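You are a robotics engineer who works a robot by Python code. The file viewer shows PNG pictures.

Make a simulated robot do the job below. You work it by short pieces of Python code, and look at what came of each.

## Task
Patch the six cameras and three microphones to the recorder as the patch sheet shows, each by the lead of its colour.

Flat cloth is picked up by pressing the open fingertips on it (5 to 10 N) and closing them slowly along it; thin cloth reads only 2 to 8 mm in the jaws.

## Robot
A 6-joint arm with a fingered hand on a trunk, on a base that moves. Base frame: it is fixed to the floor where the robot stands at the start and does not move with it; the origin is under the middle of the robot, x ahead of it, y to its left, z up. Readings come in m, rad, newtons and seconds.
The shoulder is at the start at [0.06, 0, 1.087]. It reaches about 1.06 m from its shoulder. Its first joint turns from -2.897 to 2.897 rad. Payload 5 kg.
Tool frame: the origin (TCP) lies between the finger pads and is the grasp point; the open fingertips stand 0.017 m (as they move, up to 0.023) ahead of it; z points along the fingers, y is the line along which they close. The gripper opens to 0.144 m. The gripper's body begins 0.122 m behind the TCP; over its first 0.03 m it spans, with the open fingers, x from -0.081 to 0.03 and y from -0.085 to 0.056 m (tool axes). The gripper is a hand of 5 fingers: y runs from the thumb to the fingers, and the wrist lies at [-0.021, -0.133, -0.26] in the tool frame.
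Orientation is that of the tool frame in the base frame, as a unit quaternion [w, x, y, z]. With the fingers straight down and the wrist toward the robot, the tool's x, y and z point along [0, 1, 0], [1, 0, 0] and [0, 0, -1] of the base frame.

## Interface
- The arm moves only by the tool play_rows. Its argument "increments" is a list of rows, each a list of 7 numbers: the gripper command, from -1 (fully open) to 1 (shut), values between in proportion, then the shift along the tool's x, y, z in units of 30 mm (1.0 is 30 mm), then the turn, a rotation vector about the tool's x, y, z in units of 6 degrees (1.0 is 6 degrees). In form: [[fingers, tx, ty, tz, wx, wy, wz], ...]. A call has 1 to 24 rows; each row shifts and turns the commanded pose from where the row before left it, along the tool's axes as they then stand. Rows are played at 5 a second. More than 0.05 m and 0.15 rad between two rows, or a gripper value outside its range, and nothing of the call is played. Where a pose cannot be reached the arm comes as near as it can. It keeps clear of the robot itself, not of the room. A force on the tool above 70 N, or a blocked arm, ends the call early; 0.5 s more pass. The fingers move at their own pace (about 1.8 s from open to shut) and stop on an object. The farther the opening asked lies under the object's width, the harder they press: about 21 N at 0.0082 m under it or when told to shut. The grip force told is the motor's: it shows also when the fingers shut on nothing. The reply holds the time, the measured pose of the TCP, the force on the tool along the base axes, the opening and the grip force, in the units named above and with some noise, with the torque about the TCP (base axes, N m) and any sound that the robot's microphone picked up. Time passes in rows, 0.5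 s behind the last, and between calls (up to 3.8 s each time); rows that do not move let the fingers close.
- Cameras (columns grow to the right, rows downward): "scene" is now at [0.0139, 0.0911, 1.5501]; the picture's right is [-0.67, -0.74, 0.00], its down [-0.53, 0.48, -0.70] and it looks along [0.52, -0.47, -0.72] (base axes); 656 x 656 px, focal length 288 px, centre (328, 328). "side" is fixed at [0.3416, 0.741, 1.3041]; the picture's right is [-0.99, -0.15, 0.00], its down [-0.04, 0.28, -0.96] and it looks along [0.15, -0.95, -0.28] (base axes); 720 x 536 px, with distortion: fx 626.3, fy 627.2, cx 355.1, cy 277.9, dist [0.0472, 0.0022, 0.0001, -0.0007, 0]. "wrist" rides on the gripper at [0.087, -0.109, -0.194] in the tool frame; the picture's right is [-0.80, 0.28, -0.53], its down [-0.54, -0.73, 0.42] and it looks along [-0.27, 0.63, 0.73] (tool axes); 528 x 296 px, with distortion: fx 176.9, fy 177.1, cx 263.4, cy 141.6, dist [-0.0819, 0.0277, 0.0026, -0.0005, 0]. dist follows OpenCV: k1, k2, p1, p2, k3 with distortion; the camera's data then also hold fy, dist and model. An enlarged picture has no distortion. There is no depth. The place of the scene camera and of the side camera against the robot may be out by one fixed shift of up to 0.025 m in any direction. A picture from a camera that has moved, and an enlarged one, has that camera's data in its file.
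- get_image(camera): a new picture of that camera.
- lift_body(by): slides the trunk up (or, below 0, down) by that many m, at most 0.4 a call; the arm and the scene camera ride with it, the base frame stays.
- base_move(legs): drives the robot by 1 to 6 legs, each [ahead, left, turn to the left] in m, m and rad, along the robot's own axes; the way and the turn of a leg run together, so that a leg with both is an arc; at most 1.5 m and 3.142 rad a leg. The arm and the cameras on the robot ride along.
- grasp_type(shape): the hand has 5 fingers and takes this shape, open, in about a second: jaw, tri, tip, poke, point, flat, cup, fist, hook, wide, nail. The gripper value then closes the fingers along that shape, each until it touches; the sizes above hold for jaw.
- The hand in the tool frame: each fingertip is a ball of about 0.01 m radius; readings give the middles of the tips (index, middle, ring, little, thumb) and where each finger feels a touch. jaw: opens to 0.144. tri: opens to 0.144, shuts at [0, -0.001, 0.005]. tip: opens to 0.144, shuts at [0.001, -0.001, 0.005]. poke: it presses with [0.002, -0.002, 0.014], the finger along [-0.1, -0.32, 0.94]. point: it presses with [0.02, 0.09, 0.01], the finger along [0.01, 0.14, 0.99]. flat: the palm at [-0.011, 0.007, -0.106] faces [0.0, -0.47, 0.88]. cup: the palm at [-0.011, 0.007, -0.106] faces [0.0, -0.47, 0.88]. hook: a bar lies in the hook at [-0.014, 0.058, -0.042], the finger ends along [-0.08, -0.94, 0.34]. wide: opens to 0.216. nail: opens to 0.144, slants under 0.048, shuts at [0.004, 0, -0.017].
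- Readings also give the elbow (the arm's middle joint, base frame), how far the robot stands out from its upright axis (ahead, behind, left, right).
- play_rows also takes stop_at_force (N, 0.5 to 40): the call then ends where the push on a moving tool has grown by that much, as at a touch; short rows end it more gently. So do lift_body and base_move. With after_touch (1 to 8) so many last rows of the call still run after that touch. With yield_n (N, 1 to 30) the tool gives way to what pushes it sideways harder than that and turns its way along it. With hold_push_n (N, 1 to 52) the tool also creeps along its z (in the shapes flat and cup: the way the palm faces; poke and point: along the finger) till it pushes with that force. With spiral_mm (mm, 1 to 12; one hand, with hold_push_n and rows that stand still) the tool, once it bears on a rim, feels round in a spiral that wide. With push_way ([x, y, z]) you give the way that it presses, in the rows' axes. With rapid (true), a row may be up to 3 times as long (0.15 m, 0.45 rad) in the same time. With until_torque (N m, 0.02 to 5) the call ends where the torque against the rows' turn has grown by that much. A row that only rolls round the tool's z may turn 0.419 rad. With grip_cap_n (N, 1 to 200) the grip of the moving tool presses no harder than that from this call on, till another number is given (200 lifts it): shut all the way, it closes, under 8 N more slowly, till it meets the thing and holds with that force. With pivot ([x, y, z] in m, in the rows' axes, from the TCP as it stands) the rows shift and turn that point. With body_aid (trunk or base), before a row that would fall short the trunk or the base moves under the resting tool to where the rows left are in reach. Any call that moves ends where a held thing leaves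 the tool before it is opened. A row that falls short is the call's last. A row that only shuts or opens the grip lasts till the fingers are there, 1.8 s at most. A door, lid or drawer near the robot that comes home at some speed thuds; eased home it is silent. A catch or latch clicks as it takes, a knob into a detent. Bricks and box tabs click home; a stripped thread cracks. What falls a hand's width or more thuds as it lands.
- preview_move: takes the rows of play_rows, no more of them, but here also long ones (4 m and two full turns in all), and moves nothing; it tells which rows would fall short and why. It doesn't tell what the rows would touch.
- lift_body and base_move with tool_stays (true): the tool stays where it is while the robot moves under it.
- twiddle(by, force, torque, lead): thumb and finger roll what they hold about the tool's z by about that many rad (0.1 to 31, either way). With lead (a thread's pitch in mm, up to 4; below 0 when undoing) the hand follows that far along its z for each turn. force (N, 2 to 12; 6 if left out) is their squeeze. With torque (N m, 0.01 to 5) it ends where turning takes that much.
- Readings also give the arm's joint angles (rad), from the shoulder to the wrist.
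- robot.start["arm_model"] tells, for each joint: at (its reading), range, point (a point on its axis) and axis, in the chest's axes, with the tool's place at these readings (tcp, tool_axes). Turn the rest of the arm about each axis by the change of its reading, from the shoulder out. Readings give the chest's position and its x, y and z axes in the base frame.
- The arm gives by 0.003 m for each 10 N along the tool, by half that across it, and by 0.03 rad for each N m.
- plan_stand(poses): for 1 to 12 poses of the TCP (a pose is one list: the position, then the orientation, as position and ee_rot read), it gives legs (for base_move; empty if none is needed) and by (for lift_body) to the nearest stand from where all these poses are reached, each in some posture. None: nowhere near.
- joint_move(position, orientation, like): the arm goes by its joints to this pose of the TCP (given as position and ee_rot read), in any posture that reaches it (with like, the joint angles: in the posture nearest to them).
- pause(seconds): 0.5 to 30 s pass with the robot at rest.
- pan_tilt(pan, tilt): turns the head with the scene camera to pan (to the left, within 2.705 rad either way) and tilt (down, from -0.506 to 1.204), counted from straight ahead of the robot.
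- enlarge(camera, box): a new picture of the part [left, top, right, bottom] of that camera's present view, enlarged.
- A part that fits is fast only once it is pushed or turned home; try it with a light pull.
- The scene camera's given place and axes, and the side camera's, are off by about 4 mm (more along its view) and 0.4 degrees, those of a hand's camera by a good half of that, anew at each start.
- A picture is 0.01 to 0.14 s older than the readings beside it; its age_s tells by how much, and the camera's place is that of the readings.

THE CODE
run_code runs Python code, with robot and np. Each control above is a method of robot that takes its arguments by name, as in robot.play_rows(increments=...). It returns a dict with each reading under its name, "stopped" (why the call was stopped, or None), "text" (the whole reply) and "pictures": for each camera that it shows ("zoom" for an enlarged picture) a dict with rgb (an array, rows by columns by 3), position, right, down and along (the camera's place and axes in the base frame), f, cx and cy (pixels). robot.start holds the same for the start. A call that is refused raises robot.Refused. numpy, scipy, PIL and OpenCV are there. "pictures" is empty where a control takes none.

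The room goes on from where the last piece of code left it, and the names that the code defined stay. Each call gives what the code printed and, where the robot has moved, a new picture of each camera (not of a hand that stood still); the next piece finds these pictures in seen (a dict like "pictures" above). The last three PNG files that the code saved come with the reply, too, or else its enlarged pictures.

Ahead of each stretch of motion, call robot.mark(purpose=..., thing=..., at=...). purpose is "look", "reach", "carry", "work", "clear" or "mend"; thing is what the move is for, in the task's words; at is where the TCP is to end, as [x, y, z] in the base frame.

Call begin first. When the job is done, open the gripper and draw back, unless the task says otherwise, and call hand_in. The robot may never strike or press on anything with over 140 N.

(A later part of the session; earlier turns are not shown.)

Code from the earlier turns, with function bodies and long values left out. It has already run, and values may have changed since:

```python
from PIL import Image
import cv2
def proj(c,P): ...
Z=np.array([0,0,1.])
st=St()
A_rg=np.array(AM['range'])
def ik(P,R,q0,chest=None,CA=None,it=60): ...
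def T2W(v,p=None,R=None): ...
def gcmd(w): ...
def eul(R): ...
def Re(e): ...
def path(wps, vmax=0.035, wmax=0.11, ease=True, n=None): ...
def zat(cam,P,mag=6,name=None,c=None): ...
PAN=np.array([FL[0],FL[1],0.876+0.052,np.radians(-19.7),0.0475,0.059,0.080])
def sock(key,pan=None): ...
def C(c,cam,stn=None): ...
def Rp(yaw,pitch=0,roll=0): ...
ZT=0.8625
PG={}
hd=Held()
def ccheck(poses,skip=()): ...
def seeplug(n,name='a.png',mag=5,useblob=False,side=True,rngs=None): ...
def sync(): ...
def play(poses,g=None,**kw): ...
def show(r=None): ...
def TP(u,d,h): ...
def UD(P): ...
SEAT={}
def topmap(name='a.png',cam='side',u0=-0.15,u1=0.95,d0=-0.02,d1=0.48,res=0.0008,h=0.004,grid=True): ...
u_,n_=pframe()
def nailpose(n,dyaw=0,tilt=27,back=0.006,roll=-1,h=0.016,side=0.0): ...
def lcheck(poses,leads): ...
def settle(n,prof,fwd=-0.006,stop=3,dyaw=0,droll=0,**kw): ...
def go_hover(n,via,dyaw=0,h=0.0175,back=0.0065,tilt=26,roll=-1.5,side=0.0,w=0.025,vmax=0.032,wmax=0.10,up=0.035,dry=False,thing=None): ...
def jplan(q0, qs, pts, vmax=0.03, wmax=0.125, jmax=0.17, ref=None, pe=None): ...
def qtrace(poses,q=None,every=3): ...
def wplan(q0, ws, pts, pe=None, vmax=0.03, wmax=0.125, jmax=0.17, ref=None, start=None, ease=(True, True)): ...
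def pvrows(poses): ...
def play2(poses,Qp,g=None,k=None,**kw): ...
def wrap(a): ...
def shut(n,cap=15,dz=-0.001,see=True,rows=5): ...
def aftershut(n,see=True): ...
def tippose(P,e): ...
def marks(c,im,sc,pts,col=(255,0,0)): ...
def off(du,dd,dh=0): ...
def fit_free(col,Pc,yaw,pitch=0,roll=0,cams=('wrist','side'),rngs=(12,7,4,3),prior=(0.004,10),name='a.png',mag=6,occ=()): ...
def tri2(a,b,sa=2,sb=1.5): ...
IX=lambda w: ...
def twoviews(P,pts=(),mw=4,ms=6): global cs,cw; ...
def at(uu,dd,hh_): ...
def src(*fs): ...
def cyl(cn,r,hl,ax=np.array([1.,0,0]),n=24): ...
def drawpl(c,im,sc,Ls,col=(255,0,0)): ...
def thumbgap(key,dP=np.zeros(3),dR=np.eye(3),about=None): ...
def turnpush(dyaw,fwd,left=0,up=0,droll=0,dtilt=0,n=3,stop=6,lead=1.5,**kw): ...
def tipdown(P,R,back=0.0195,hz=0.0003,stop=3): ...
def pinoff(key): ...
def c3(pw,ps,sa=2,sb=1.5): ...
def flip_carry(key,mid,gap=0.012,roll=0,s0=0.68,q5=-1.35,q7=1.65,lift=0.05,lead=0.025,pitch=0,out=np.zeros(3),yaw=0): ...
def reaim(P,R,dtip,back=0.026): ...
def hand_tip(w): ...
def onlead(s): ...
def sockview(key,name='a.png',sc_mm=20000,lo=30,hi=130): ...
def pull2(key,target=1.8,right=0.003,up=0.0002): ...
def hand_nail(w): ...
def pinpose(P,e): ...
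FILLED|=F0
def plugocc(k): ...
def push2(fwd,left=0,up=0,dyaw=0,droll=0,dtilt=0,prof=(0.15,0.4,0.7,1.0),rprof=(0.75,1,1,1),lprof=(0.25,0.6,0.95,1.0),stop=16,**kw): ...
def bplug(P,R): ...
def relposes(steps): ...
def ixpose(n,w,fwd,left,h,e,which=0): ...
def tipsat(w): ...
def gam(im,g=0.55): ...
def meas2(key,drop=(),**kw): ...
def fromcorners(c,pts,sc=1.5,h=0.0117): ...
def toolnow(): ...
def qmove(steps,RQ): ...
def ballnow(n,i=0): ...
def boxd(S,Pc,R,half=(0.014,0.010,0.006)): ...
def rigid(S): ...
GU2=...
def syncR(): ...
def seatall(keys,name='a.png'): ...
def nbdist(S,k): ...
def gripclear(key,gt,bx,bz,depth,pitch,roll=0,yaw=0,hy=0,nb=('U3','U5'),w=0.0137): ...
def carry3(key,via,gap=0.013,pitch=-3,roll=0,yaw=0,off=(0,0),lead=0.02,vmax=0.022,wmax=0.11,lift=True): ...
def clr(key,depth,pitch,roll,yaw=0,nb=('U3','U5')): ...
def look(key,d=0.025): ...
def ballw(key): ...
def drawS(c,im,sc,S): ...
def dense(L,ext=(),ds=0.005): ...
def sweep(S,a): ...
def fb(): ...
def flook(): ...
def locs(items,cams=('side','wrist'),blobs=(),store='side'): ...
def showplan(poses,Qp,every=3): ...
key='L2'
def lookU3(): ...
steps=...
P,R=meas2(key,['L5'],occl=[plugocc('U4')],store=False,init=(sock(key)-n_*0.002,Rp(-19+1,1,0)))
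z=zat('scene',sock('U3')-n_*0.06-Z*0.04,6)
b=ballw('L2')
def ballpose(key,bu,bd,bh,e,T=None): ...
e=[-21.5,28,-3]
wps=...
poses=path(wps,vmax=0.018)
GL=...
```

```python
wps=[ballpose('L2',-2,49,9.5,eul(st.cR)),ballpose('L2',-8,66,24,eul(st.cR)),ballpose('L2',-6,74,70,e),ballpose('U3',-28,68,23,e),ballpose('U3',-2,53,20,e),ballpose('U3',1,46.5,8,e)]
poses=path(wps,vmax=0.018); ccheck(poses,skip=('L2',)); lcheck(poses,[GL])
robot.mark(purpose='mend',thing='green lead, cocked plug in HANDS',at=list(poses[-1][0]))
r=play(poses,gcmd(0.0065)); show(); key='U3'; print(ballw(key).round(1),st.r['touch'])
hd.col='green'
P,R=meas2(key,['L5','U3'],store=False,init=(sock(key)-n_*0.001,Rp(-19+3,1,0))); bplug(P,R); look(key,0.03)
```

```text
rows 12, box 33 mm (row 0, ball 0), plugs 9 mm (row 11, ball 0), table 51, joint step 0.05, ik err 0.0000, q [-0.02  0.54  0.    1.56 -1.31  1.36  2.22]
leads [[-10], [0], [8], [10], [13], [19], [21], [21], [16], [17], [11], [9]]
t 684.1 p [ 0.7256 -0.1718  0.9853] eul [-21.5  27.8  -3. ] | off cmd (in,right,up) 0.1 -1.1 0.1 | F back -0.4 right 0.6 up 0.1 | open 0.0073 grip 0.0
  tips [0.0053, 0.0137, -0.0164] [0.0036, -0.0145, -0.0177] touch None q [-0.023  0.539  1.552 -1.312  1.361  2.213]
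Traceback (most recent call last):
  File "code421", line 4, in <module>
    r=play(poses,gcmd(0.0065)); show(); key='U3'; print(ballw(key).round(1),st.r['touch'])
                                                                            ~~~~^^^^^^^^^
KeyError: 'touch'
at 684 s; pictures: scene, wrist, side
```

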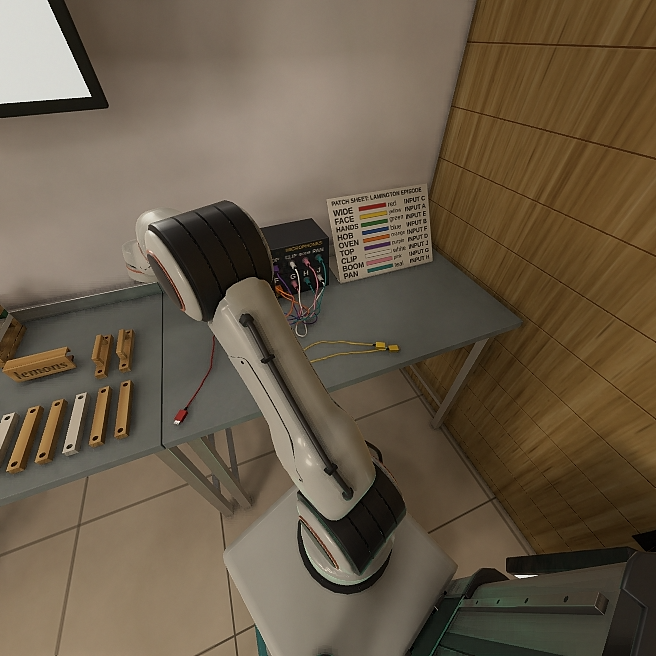

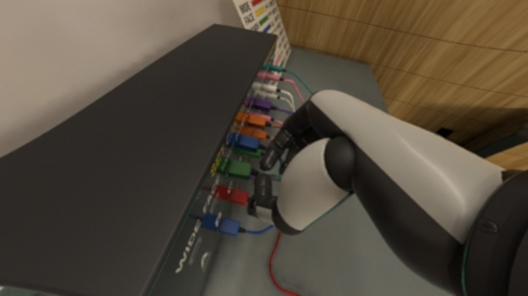

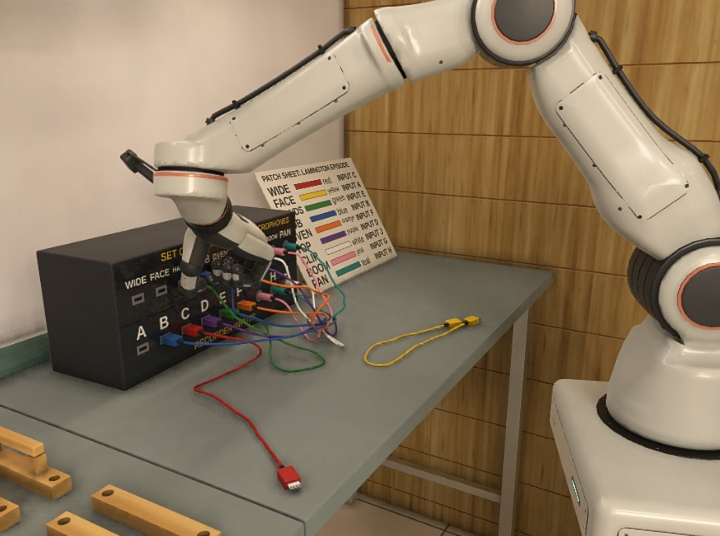

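```python
key='U3'; print(ballw(key).round(1)); hd.col='green'
seatall(['L2','L3','L4','L6'],name='d.png')
P,R=meas2(key,['L5','U3'],store=False,init=(sock(key)-n_*0.001,Rp(-19+3,1,0))); bplug(P,R)
z=zat('wrist',sock(key)-n_*0.025,4); Image.fromarray(gam(cv2.resize(z['rgb'],None,fx=2,fy=2,interpolation=cv2.INTER_CUBIC),0.7)).save('c.png')
```

```text
[[ 13.9  45.9   8.2]
 [-14.4  46.1   7.2]]
L2 blue gap to panel 1.2 mm, right 0.0 up 0.4, yaw -0.7 pitch -0.4 roll 0.0 [101]
L3 red gap to panel 0.6 mm, right 0.0 up 0.3, yaw -0.7 pitch 0.0 roll 1.4 [97]
L4 purple gap to panel 0.5 mm, right 0.0 up 0.2, yaw -0.2 pitch 0.7 roll 1.6 [91]
L6 orange gap to panel 0.6 mm, right 0.0 up 0.3, yaw 2.4 pitch 1.3 roll 0.2 [85]
station fix [ 0.6  0.9  0.9  2.4  1.8 -5.5] ['L1', 'U1', 'U2'] [('L2', 64), ('L3', 44), ('L4', 15), ('U4', 65), ('U5', 55)]
plug in tool [41.  -3.2 10.6] ypr in grip [8.2 0.6 0. ] pts [91, 0] err mm 0.03 wrist shift [-0.  0. -0.]
tip vs U3: right -0.4 up 0.4 gap -9.2 mm | yaw 4.4 pitch 1.0 roll -2.8
  ball 0 [-45.9 -10.5   8.3] world [13.9 45.9  8.2]
  ball 4 [-44.   17.7   8.6] world [-14.4  46.1   7.2]
at 684 s; pictures: d.png, a.png, c.png
```

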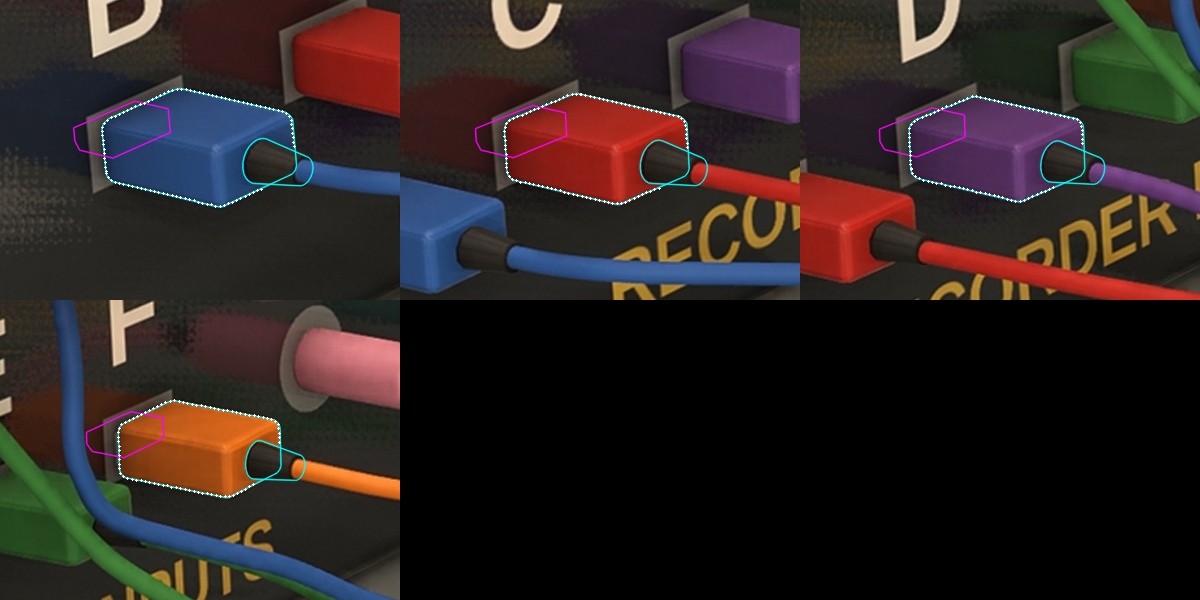

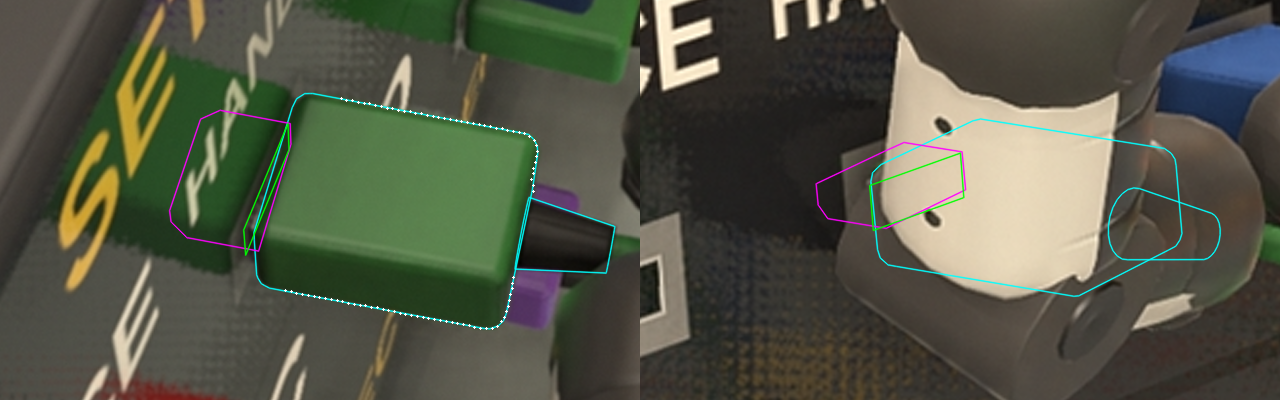

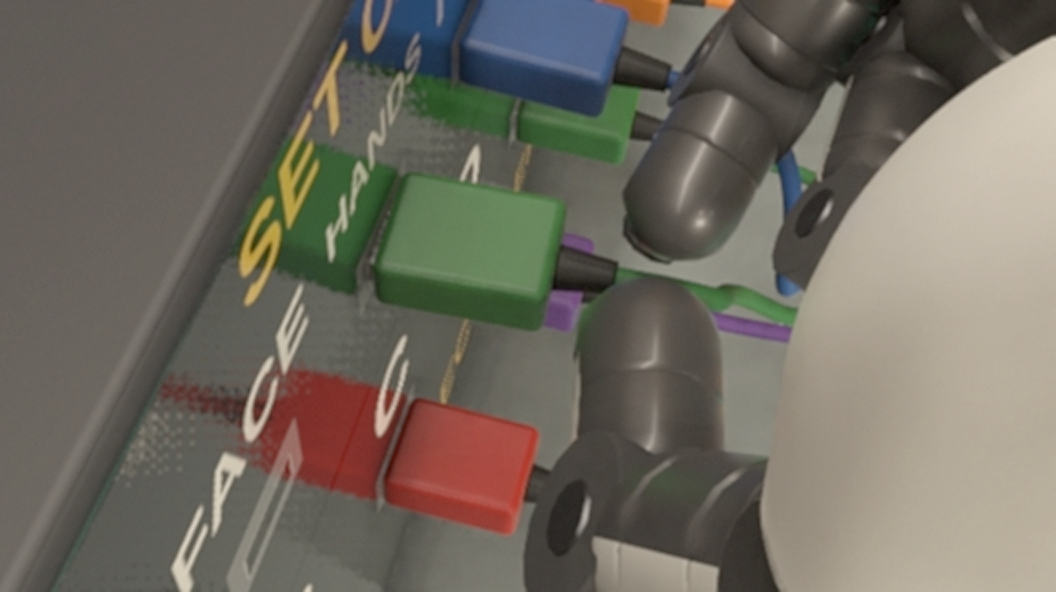

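```python
steps=[(1,2.0,0),(3,3.2,0),(5.5,3.2,0),(7.5,2.6,0),(9.5,1.6,0),(11,0.8,0),(12.5,0.3,0),(13.5,0.2,0)]
poses=relposes(steps)
robot.mark(purpose='mend',thing='green lead, press plug home in HANDS',at=list(poses[-1][0]))
r=play(poses,gcmd(0.0065),stop_at_force=15); show(); print(ballw(key).round(1))
def touches():
    for i in (0,4):
        tp=(st.r.get('touch') or [None]*5)[i]
        if tp is not None: print('touch',i,((UD(T2W(tp))-UD(sock(key)))*1000).round(1))
touches()
P,R=meas2(key,['L5','U3'],store=False,init=(sock(key)-n_*0.0003,Rp(-19+1,1,0))); bplug(P,R)
z=zat('wrist',sock(key)-n_*0.02-Z*0.02,3); Image.fromarray(gam(cv2.resize(z['rgb'],None,fx=2,fy=2,interpolation=cv2.INTER_CUBIC),0.7)).save('c.png')
```

```text
t 686.2 p [ 0.7351 -0.1762  0.9835] eul [-21.6  27.8  -3.1] | off cmd (in,right,up) -3.0 -0.3 -1.7 | F back 12.1 right -0.1 up 1.4 | open 0.0073 grip 0.0
  tips [0.0053, 0.0137, -0.0164] [0.0005, -0.0145, -0.0178] touch [None, None, None, None, [0.0074, -0.0064, -0.0083]] q [-0.016  0.567  1.513 -1.311  1.365  2.197]
[[ 14.9  35.6   6.4]
 [-13.5  38.5   4. ]]
touch 4 [-4.4 28.5 -0.7]
station fix [ 0.7  0.2  1.7  6.4  4.2 -2.7] ['U1', 'U2'] [('L2', 66), ('L3', 31), ('L4', 4), ('U4', 58), ('U5', 55)]
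plug in tool [32.5 -3.6  4.9] ypr in grip [3.3 2.1 3.7] pts [75, 0] err mm 0.02 wrist shift [ 0. -0.  0.]
tip vs U3: right 0.4 up -0.0 gap -9.5 mm | yaw -0.6 pitch 2.8 roll 0.9
  ball 0 [-34.6 -14.8   8.9] world [14.9 35.6  6.4]
  ball 4 [-37.9  13.5   6.2] world [-13.5  38.5   4. ]
at 686 s; pictures: scene, wrist, side, a.png, c.png
```

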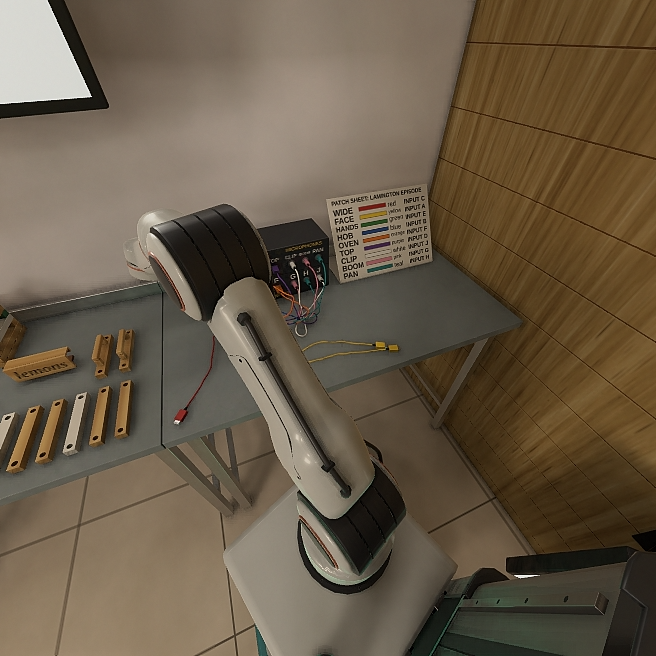

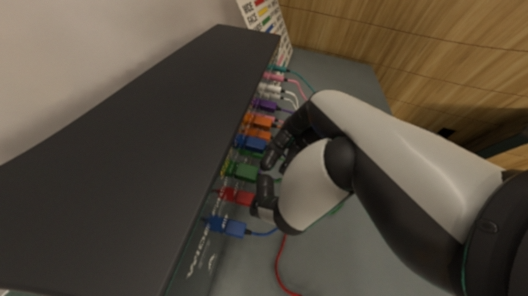

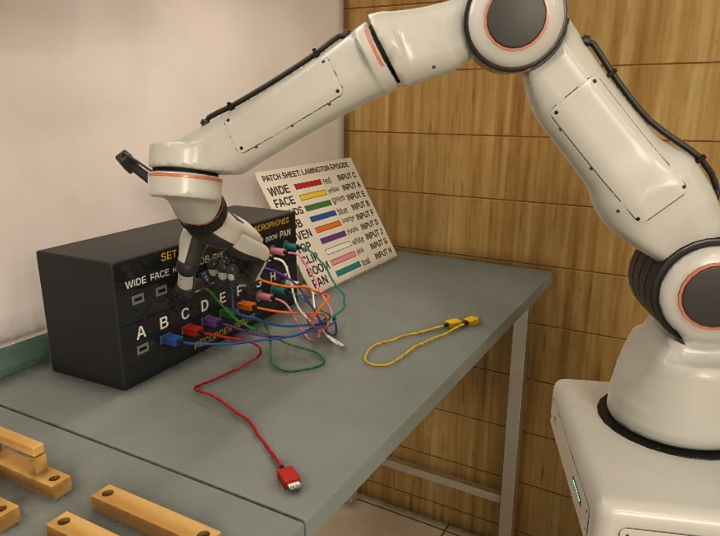

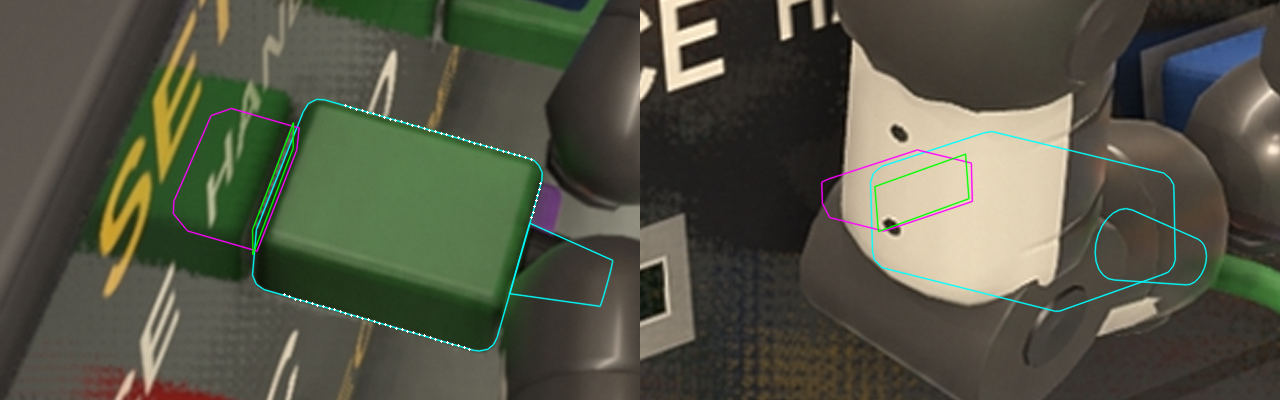

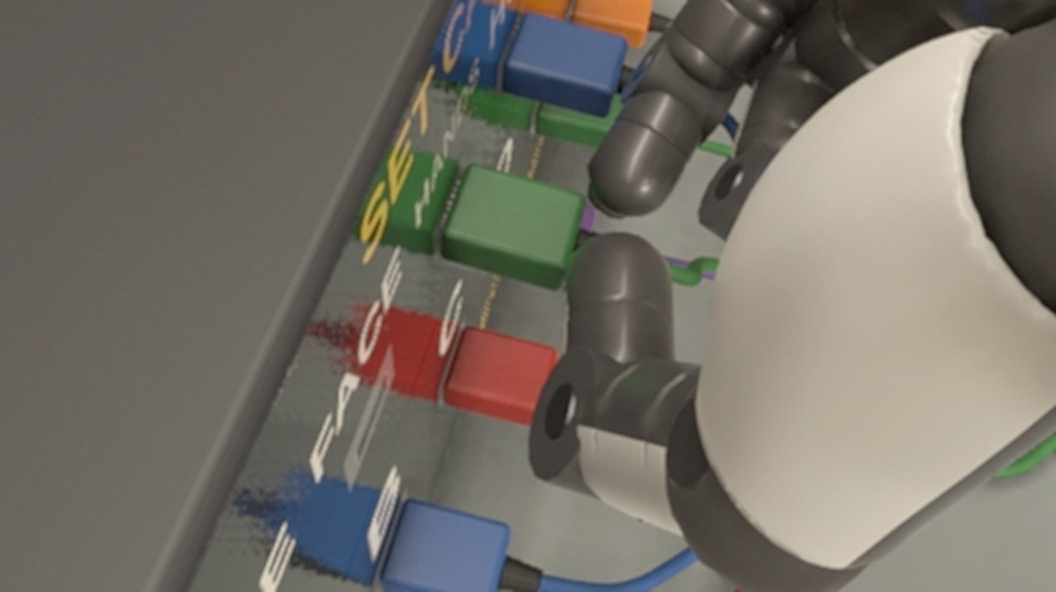

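```python
poses=relposes([(1.2,0.3,0.7),(2.4,0.6,1.4),(3.4,0.7,1.8)])
r=play(poses,gcmd(0.0065),stop_at_force=7); show(); print(ballw(key).round(1)); touches()
P,R=meas2(key,['L5','U3'],store=False,init=(sock(key)-n_*0.0003,Rp(-19,2,0))); bplug(P,R)
locs([('yellow1',None),('yellow2',None)],cams=('side','scene'))
topmap('b.png',u0=-0.15,u1=0.65,d0=0,d1=0.45,res=0.0007)
```

```text
STOPPED: stopped in row 3: the force on the tool changed by as much as was asked; the commanded pose now lies on the ro
t 687.5 p [ 0.7308 -0.1755  0.9844] eul [-21.6  28.   -3. ] | off cmd (in,right,up) -5.4 0.4 -0.2 | F back 14.6 right 0.7 up 2.0 | open 0.0078 grip 0.1
  tips [0.0053, 0.0137, -0.0164] [0.0031, -0.015, -0.0172] touch [None, None, None, None, [0.0118, -0.0069, -0.0074]] q [-0.017  0.559  1.527 -1.312  1.36   2.206]
[[ 15.7  39.9   7.3]
 [-13.   40.2   5.6]]
touch 4 [-3.9 28.5  1.4]
station fix [ 0.4  0.1  1.5  3.8  0.3 -0.4] ['U2'] [('L2', 66), ('L3', 29), ('L4', 10), ('U4', 66), ('U5', 52)]
plug in tool [36.  -4.7  7.6] ypr in grip [ 4.3 -0.7  0.8] pts [80, 0] err mm 0.02 wrist shift [ 0.  0. -0.]
tip vs U3: right 0.3 up -0.3 gap -9.6 mm | yaw 0.3 pitch 0.2 roll -1.9
  ball 0 [-39.6 -15.4   7.2] world [15.7 39.9  7.3]
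  ball 4 [-39.8  13.3   6.5] world [-13.   40.2   5.6]
yellow1 side [0.4992 0.3426 0.006 ] -139.4 66 0.23
yellow1 scene [0.499  0.3426 0.006 ] -140.9 47 0.25
yellow2 side [0.5291 0.3688 0.006 ] -126.1 74 0.27
yellow2 scene [0.5287 0.3688 0.006 ] -126.4 56 0.12
at 687 s; pictures: scene, wrist, side, a.png, b.png
```

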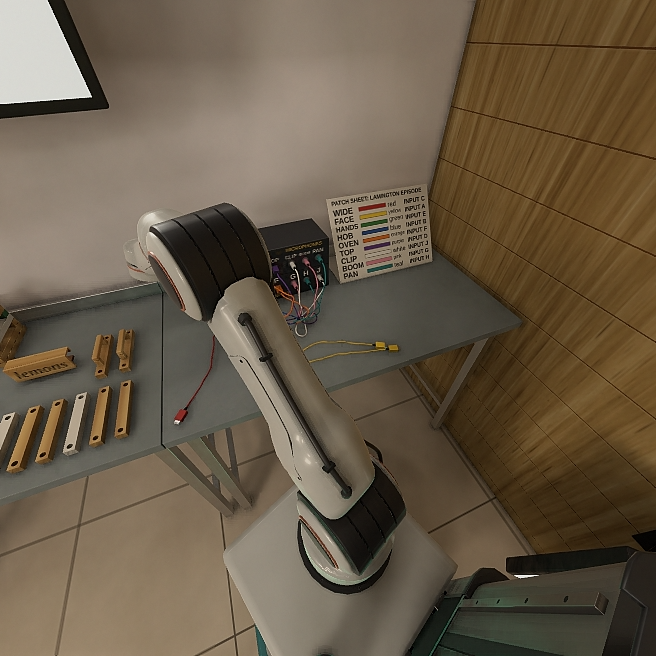

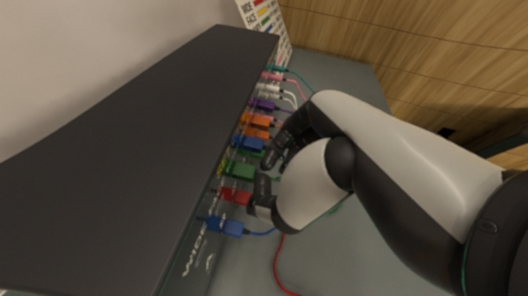

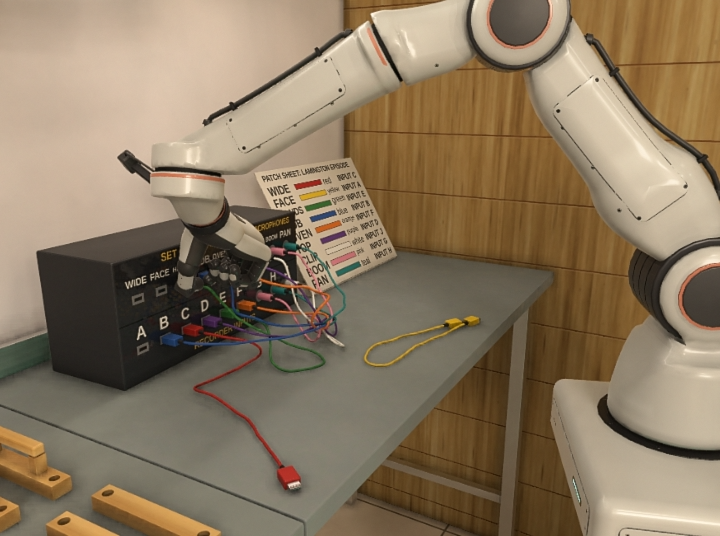

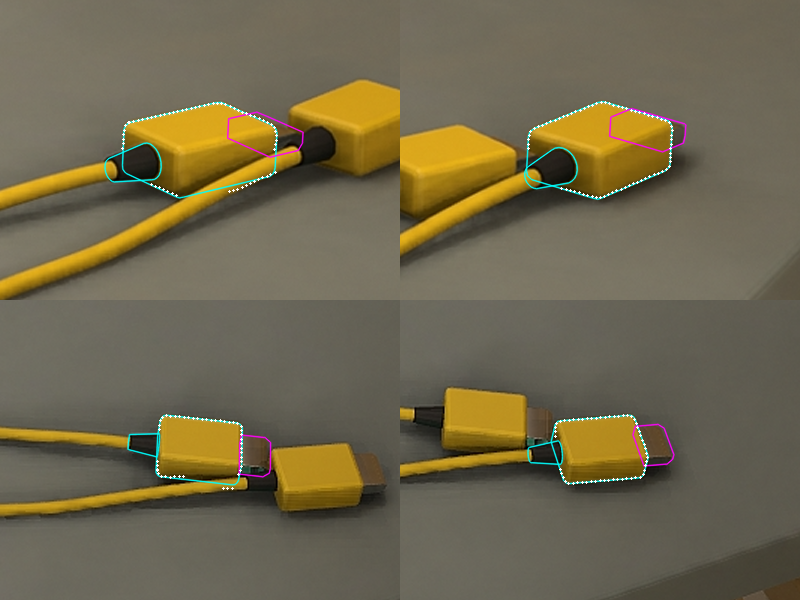

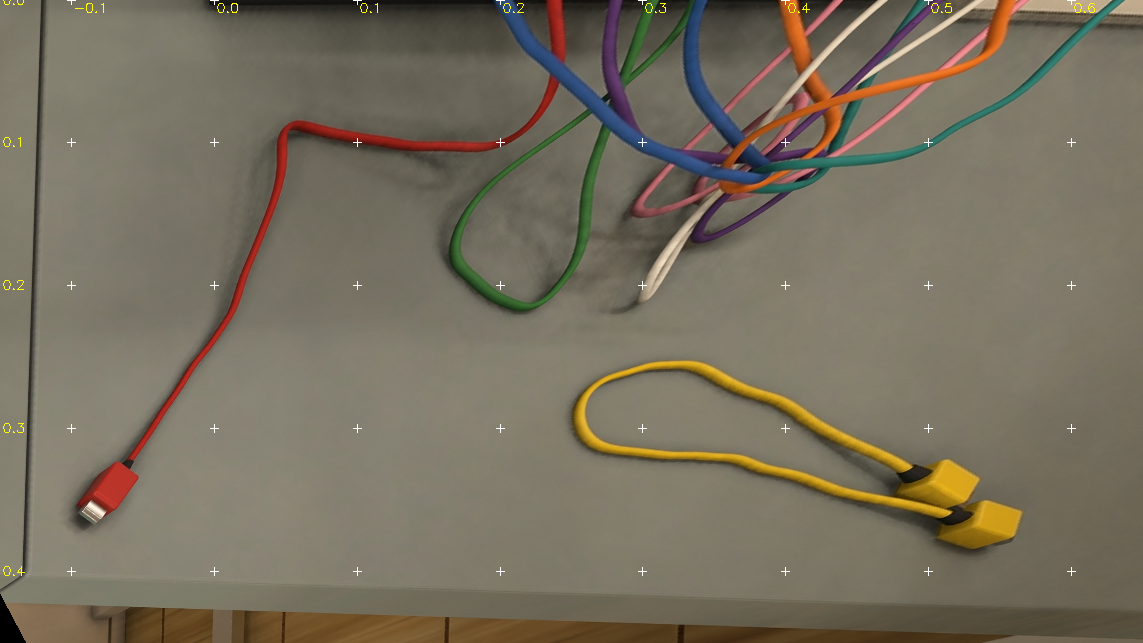

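```python
SEAT['U3']=('green',sock('U3')-n_*0.0004,Rp(np.degrees(PAN[3]),0,0))
for n,dy in (('yellow1',-3),('yellow1',0),('yellow1',5),('yellow1',12),('yellow2',-3)):
    P,e=nailpose(n,dy,h=.0135,back=.011,tilt=28,roll=-1); 
    for nm,q0 in (('normal',[-0.6,0.9,0,1.4,2.0,1.6,1.0]),('flip',[0.69,0.94,0,1.2,-2.73,-2.19,1.05])):
        q,err=ik(P,Re(e),np.array(q0),it=150); print(n,dy,nm,q.round(2),round(err,4))
print(A_rg.round(2))
Pc,y=PG['yellow1']; R=Rp(y)
z=zat('scene',Pc,6); cc=C(z,'scene'); z2=zat('side',Pc,6); cs=C(z2,'side')
def rect(c,h,res=0.00015,fx=(-0.08,0.07),fy=(-0.05,0.04)):
    xs=np.arange(*fx,res); ys=np.arange(fy[1],fy[0],-res); XX,YY=np.meshgrid(xs,ys); W=Pc+XX[...,None]*R[:,0]+YY[...,None]*R[:,1]; W[...,2]=ZT+h
    uv=proj(c,W).astype(np.float32); im=cv2.remap(c['rgb'],uv[...,0],uv[...,1],cv2.INTER_CUBIC)
    for x in np.arange(-0.07,0.07,0.01):
        for y_ in np.arange(-0.04,0.04,0.01): cv2.drawMarker(im,(int((x-fx[0])/res),int((fy[1]-y_)/res)),(255,255,255) if abs(x)+abs(y_)>1e-6 else (255,0,0),0,7,1)
    cv2.rectangle(im,(int((-0.014-fx[0])/res),int((fy[1]-0.01)/res)),(int((0.014-fx[0])/res),int((fy[1]+0.01)/res)),(0,255,255),1)
    return im
Image.fromarray(np.concatenate([rect(cc,0.003),rect(cs,0.003)],0)).save('a.png')
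```

```text
yellow1 -3 normal [ 0.76  0.83  0.    1.4  -0.96  2.05  2.86] 0.0
yellow1 -3 flip [ 0.76  0.83  0.    1.4  -2.73 -2.05  1.1 ] 0.0
yellow1 0 normal [ 0.74  0.82  0.    1.43 -0.97  2.02  2.85] 0.0001
yellow1 0 flip [ 0.74  0.82  0.    1.43 -2.77 -2.02  1.06] 0.0001
yellow1 5 normal [ 0.72  0.79  0.    1.48 -0.99  1.97  2.84] 0.0
yellow1 5 flip [ 0.72  0.79  0.    1.48 -2.84 -1.97  0.99] 0.0
yellow1 12 normal [ 0.69  0.75  0.    1.55 -1.01  1.89  2.83] 0.0
yellow1 12 flip [ 0.69  0.75  0.    1.54 -2.86 -1.89  0.89] 0.0335
yellow2 -3 normal [ 0.76  0.73  0.    1.59 -1.02  1.85  2.83] 0.0
yellow2 -3 flip [ 0.76  0.73  0.    1.59 -2.86 -1.85  0.86] 0.0515
[[-2.86  2.86]
 [-1.47  2.06]
 [ 0.    0.  ]
 [ 0.03  2.57]
 [-2.86  2.86]
 [-2.86  2.86]
 [-3.    3.  ]]
at 687 s; pictures: a.png
```

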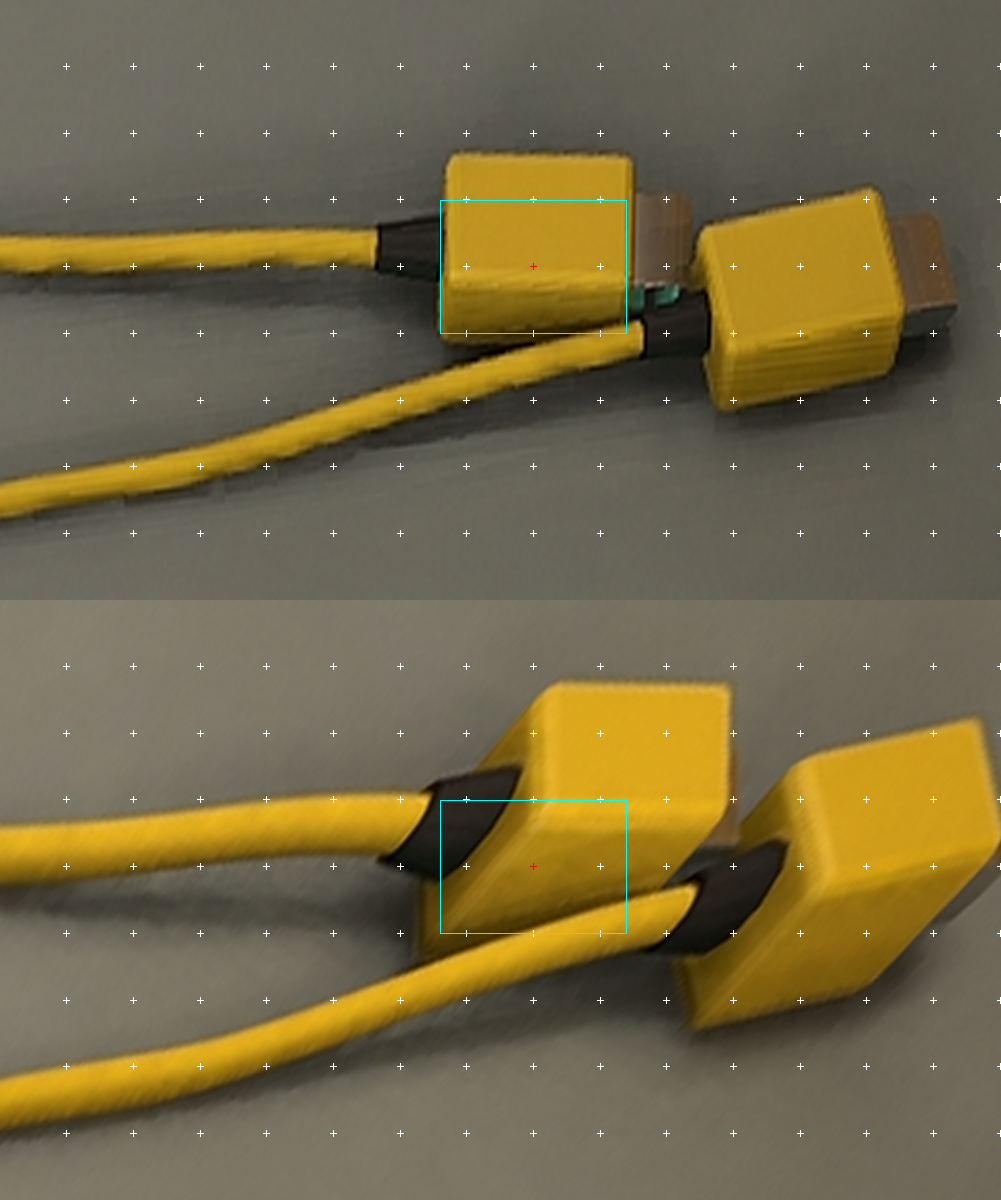

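```python
sync(); e0=eul(st.cR); print((st.cp-st.p)*1000)
via=[ballpose('U3',1,50,8,e0),ballpose('U3',2,66,26,e0),(TP(0.22,0.16,0.20),[-55,27,-3]),(TP(0.36,0.27,0.16),[-105,27,-2]),(TP(0.46,0.325,0.09),[-135,28,-2])]
poses=go_hover('yellow1',via,dyaw=-2,h=.021,back=.010,tilt=28,roll=-2,side=0.001,w=0.021,dry=True)
q=st.q.copy(); Qp=[]
for P,R in poses: q,_=ik(P,R,q); Qp.append(q)
showplan(poses,np.array(Qp),2); print(pvrows(poses[:24]))
```

```text
[ 5.2136 -1.3942  0.1729]
rows 29, box 37 mm (row 0, ball 0), plugs 9 mm (row 0, ball 0), table 11, joint step 0.11, ik err 0.0001, q [ 0.76  0.83  0.    1.39 -0.99  2.09  2.82]
0 [0.137 0.048 0.142] [-22.  28.  -3.] [-0.02  0.54  1.55 -1.31  1.36  2.22] box 37 plugs 9 table 131 sheet 999
2 [0.148 0.088 0.177] [-24.  28.  -3.] [-0.03  0.41  1.66 -1.31  1.42  2.2 ] box 76 plugs 51 table 166 sheet 999
4 [0.173 0.121 0.201] [-35.  27.  -3.] [-0.02  0.39  1.63 -1.33  1.63  2.18] box 99 plugs 86 table 190 sheet 999
6 [0.196 0.144 0.213] [-46.  27.  -3.] [ 0.    0.4   1.58 -1.34  1.82  2.17] box 113 plugs 105 table 202 sheet 999
8 [0.222 0.169 0.216] [-57.  27.  -3.] [ 0.04  0.41  1.55 -1.36  1.97  2.19] box 130 plugs 119 table 206 sheet 999
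10 [0.251 0.195 0.213] [-69.  27.  -3.] [ 0.1   0.42  1.54 -1.36  2.08  2.23] box 148 plugs 132 table 202 sheet 999
12 [0.281 0.219 0.204] [-80.  27.  -3.] [ 0.17  0.44  1.54 -1.34  2.16  2.29] box 165 plugs 143 table 194 sheet 999
14 [0.313 0.242 0.193] [-91.  27.  -2.] [ 0.25  0.46  1.53 -1.31  2.22  2.35] box 182 plugs 154 table 183 sheet 999
16 [0.346 0.264 0.18 ] [-102.   27.   -2.] [ 0.35  0.49  1.52 -1.28  2.26  2.42] box 184 plugs 167 table 170 sheet 999
18 [0.381 0.284 0.164] [-113.   27.   -2.] [ 0.45  0.53  1.5  -1.24  2.29  2.49] box 167 plugs 182 table 154 sheet 999
20 [0.416 0.303 0.141] [-125.   28.   -2.] [ 0.56  0.6   1.46 -1.19  2.3   2.57] box 146 plugs 176 table 130 sheet 999
22 [0.458 0.323 0.104] [-135.   28.   -2.] [ 0.67  0.68  1.42 -1.12  2.26  2.67] box 123 plugs 150 table 94 sheet 999
24 [0.491 0.337 0.055] [-141.   28.   -2.] [ 0.76  0.78  1.39 -1.04  2.17  2.76] box 104 plugs 115 table 45 sheet 177
26 [0.491 0.337 0.027] [-141.   28.   -2.] [ 0.76  0.82  1.39 -1.    2.1   2.81] box 97 plugs 92 table 17 sheet 177
28 [0.491 0.337 0.021] [-141.   28.   -2.] [ 0.76  0.83  1.39 -0.99  2.09  2.82] box 96 plugs 87 table 11 sheet 177
28 [0.491 0.337 0.021] [-141.   28.   -2.] [ 0.76  0.83  1.39 -0.99  2.09  2.82] box 96 plugs 87 table 11 sheet 177
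every row is in reach
at 687 s; pictures: scene, wrist, side
```

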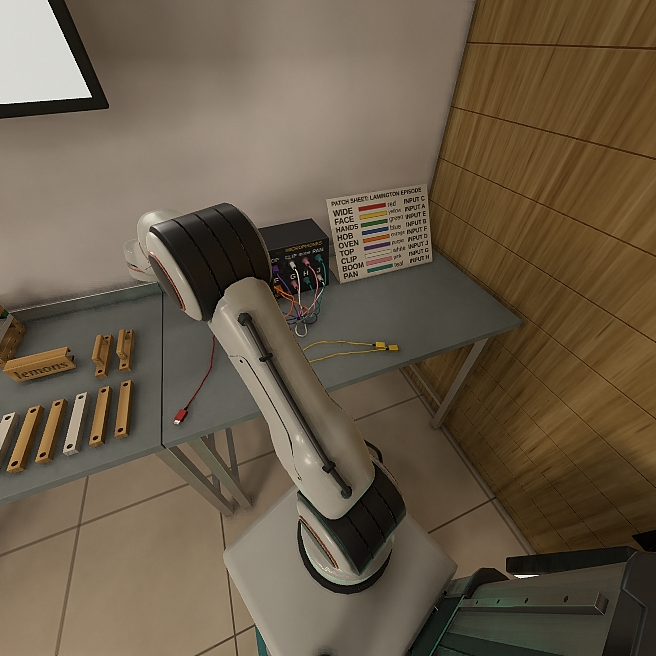

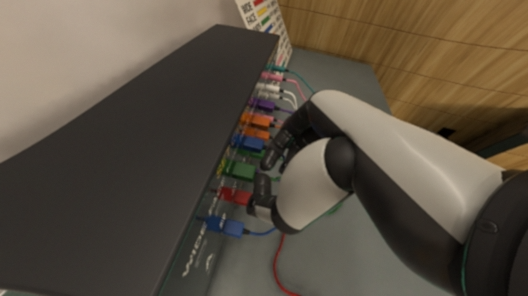

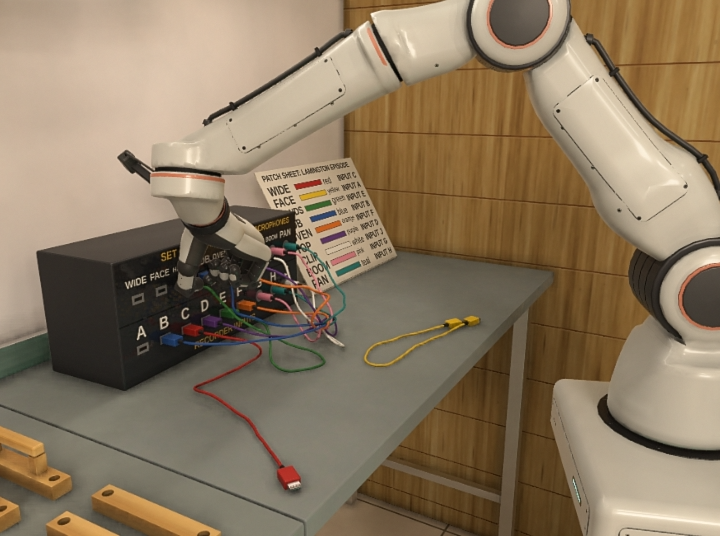

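```python
go_hover('yellow1',via,dyaw=-2,h=.021,back=.010,tilt=28,roll=-2,side=0.001,w=0.021,thing='yellow lead, first plug')
seeplug('yellow1'); seatall(['L2','U3','U4','U5','U6','L5'],name='b.png')
```

```text
rows 29, box 37 mm (row 0, ball 0), plugs 9 mm (row 0, ball 0), table 11, joint step 0.11, ik err 0.0001, q [ 0.76  0.83  0.    1.39 -0.99  2.09  2.82]
t 694.7 p [ 0.3278 -0.4125  0.864 ] eul [-141.5   28.3   -1.9] | off cmd (in,right,up) 0.6 -0.6 -0.3 | F back 0.6 right 0.7 up -1.0 | open 0.0216 grip 0.1
  tips [0.0045, 0.0205, -0.0159] [0.0028, -0.0223, -0.0178] touch None q [ 0.754  0.827  1.393 -0.993  2.094  2.827]
yellow1 moved [0.4 1.3 0. ] yaw -141.0 pts 66 err 0.2
   index ball from plug middle (fwd,left,over table) [ -8.4 -19.4  21.1]
   thumb ball from plug middle (fwd,left,over table) [-9.8 23.4 20.6]
L2 blue gap to panel 1.2 mm, right 0.0 up 0.4, yaw -0.7 pitch -0.4 roll -0.0 [101]
U3 green gap to panel 0.5 mm, right 0.0 up 0.2, yaw -0.6 pitch -0.3 roll -1.6 [97]
U4 blue gap to panel 0.5 mm, right 0.0 up 0.1, yaw -0.9 pitch 1.3 roll 1.5 [94]
U5 orange gap to panel 0.0 mm, right 0.0 up 0.2, yaw 0.1 pitch 0.1 roll -1.2 [90]
U6 purple gap to panel -0.0 mm, right 0.0 up 0.1, yaw -1.1 pitch 0.8 roll 0.7 [86]
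L5 green gap to panel 0.5 mm, right 0.0 up 0.2, yaw -0.3 pitch -0.5 roll 1.1 [77]
at 695 s; pictures: scene, wrist, side, a.png, b.png
```

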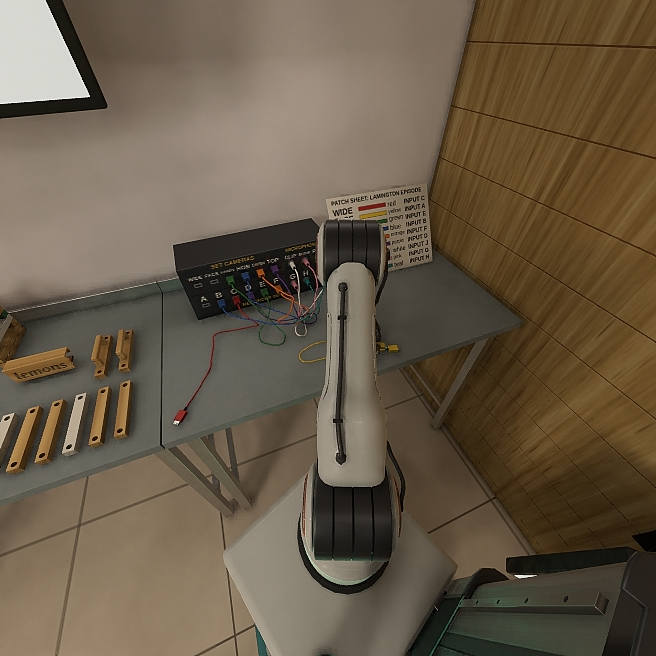

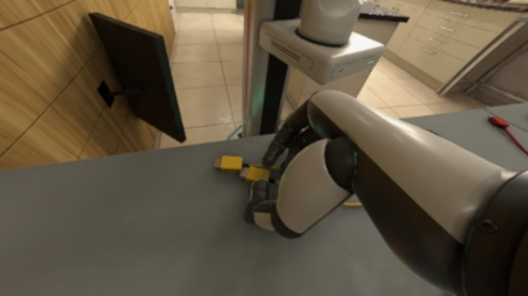

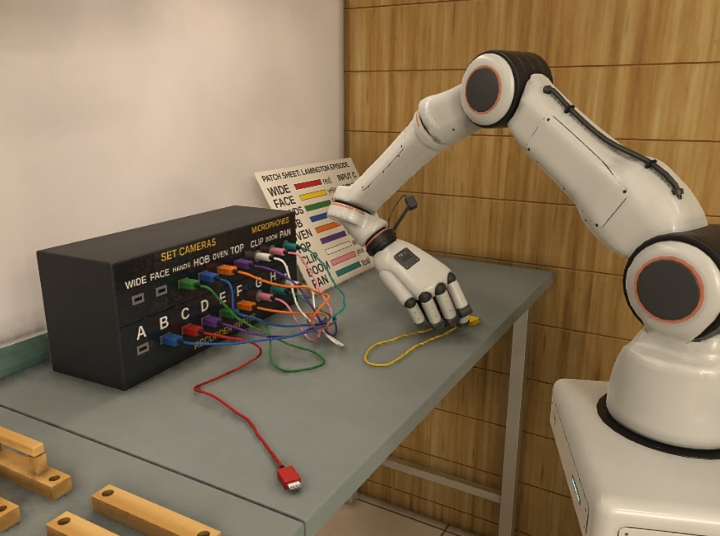

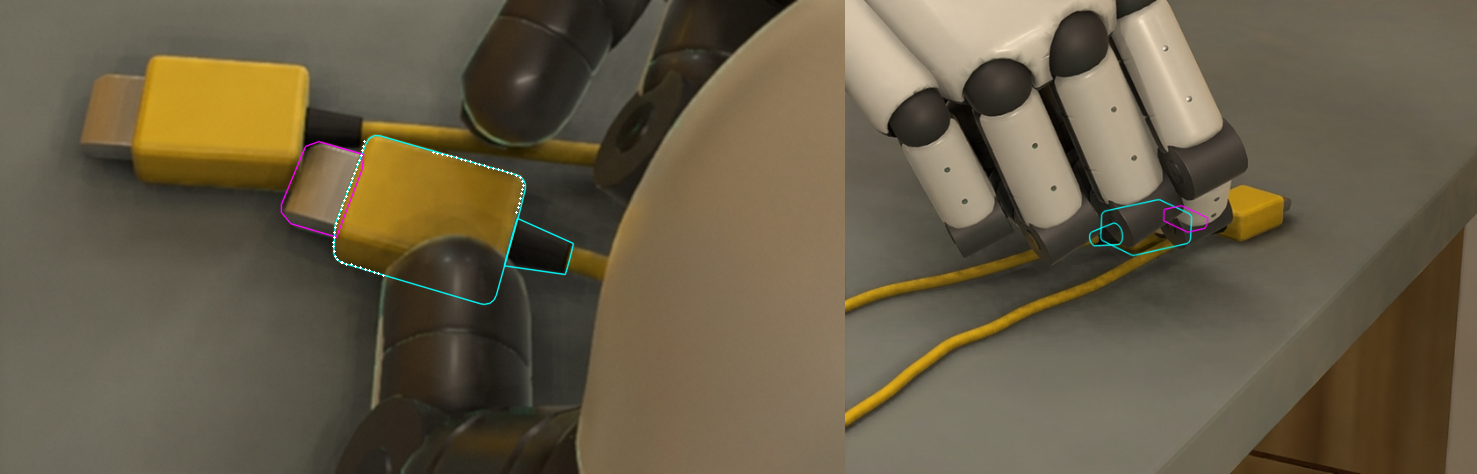

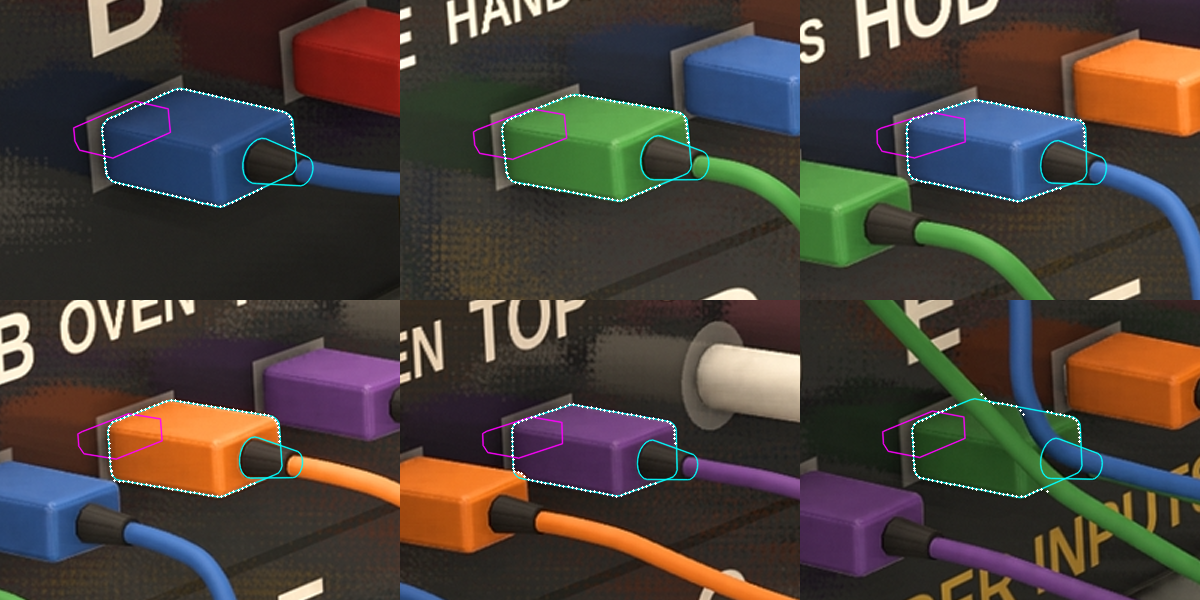

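```python
settle('yellow1',[(-0.0197,.018),(-0.0197,.0152),(-0.0197,.0135),(-0.0197,.0125)],fwd=-.010,dyaw=-1.5)
key='L1'; print(st.r.get('touch')); 
z=zat('wrist',PG['yellow1'][0],5); Image.fromarray(gam(cv2.resize(z['rgb'],None,fx=2,fy=2,interpolation=cv2.INTER_CUBIC),0.7)).save('a.png')
z=zat('side',PG['yellow1'][0],6); Image.fromarray(gam(cv2.resize(z['rgb'],None,fx=1.5,fy=1.5,interpolation=cv2.INTER_CUBIC),0.7)).save('b.png')
```

```text
t 695.8 p [ 0.3285 -0.4125  0.8577] eul [-142.6   28.4   -2.3] | off cmd (in,right,up) 1.0 0.1 1.6 | F back -0.4 right -1.0 up -0.2 | open 0.0216 grip 0.1
  tips [0.0045, 0.0205, -0.0159] [0.0028, -0.0223, -0.0178] touch None q [ 0.757  0.848  1.375 -0.983  2.098  2.841]
balls [[-9.5, -18.8, 14.9], [-9.8, 24.1, 14.2]]
None
at 696 s; pictures: scene, wrist, side, a.png, b.png
```

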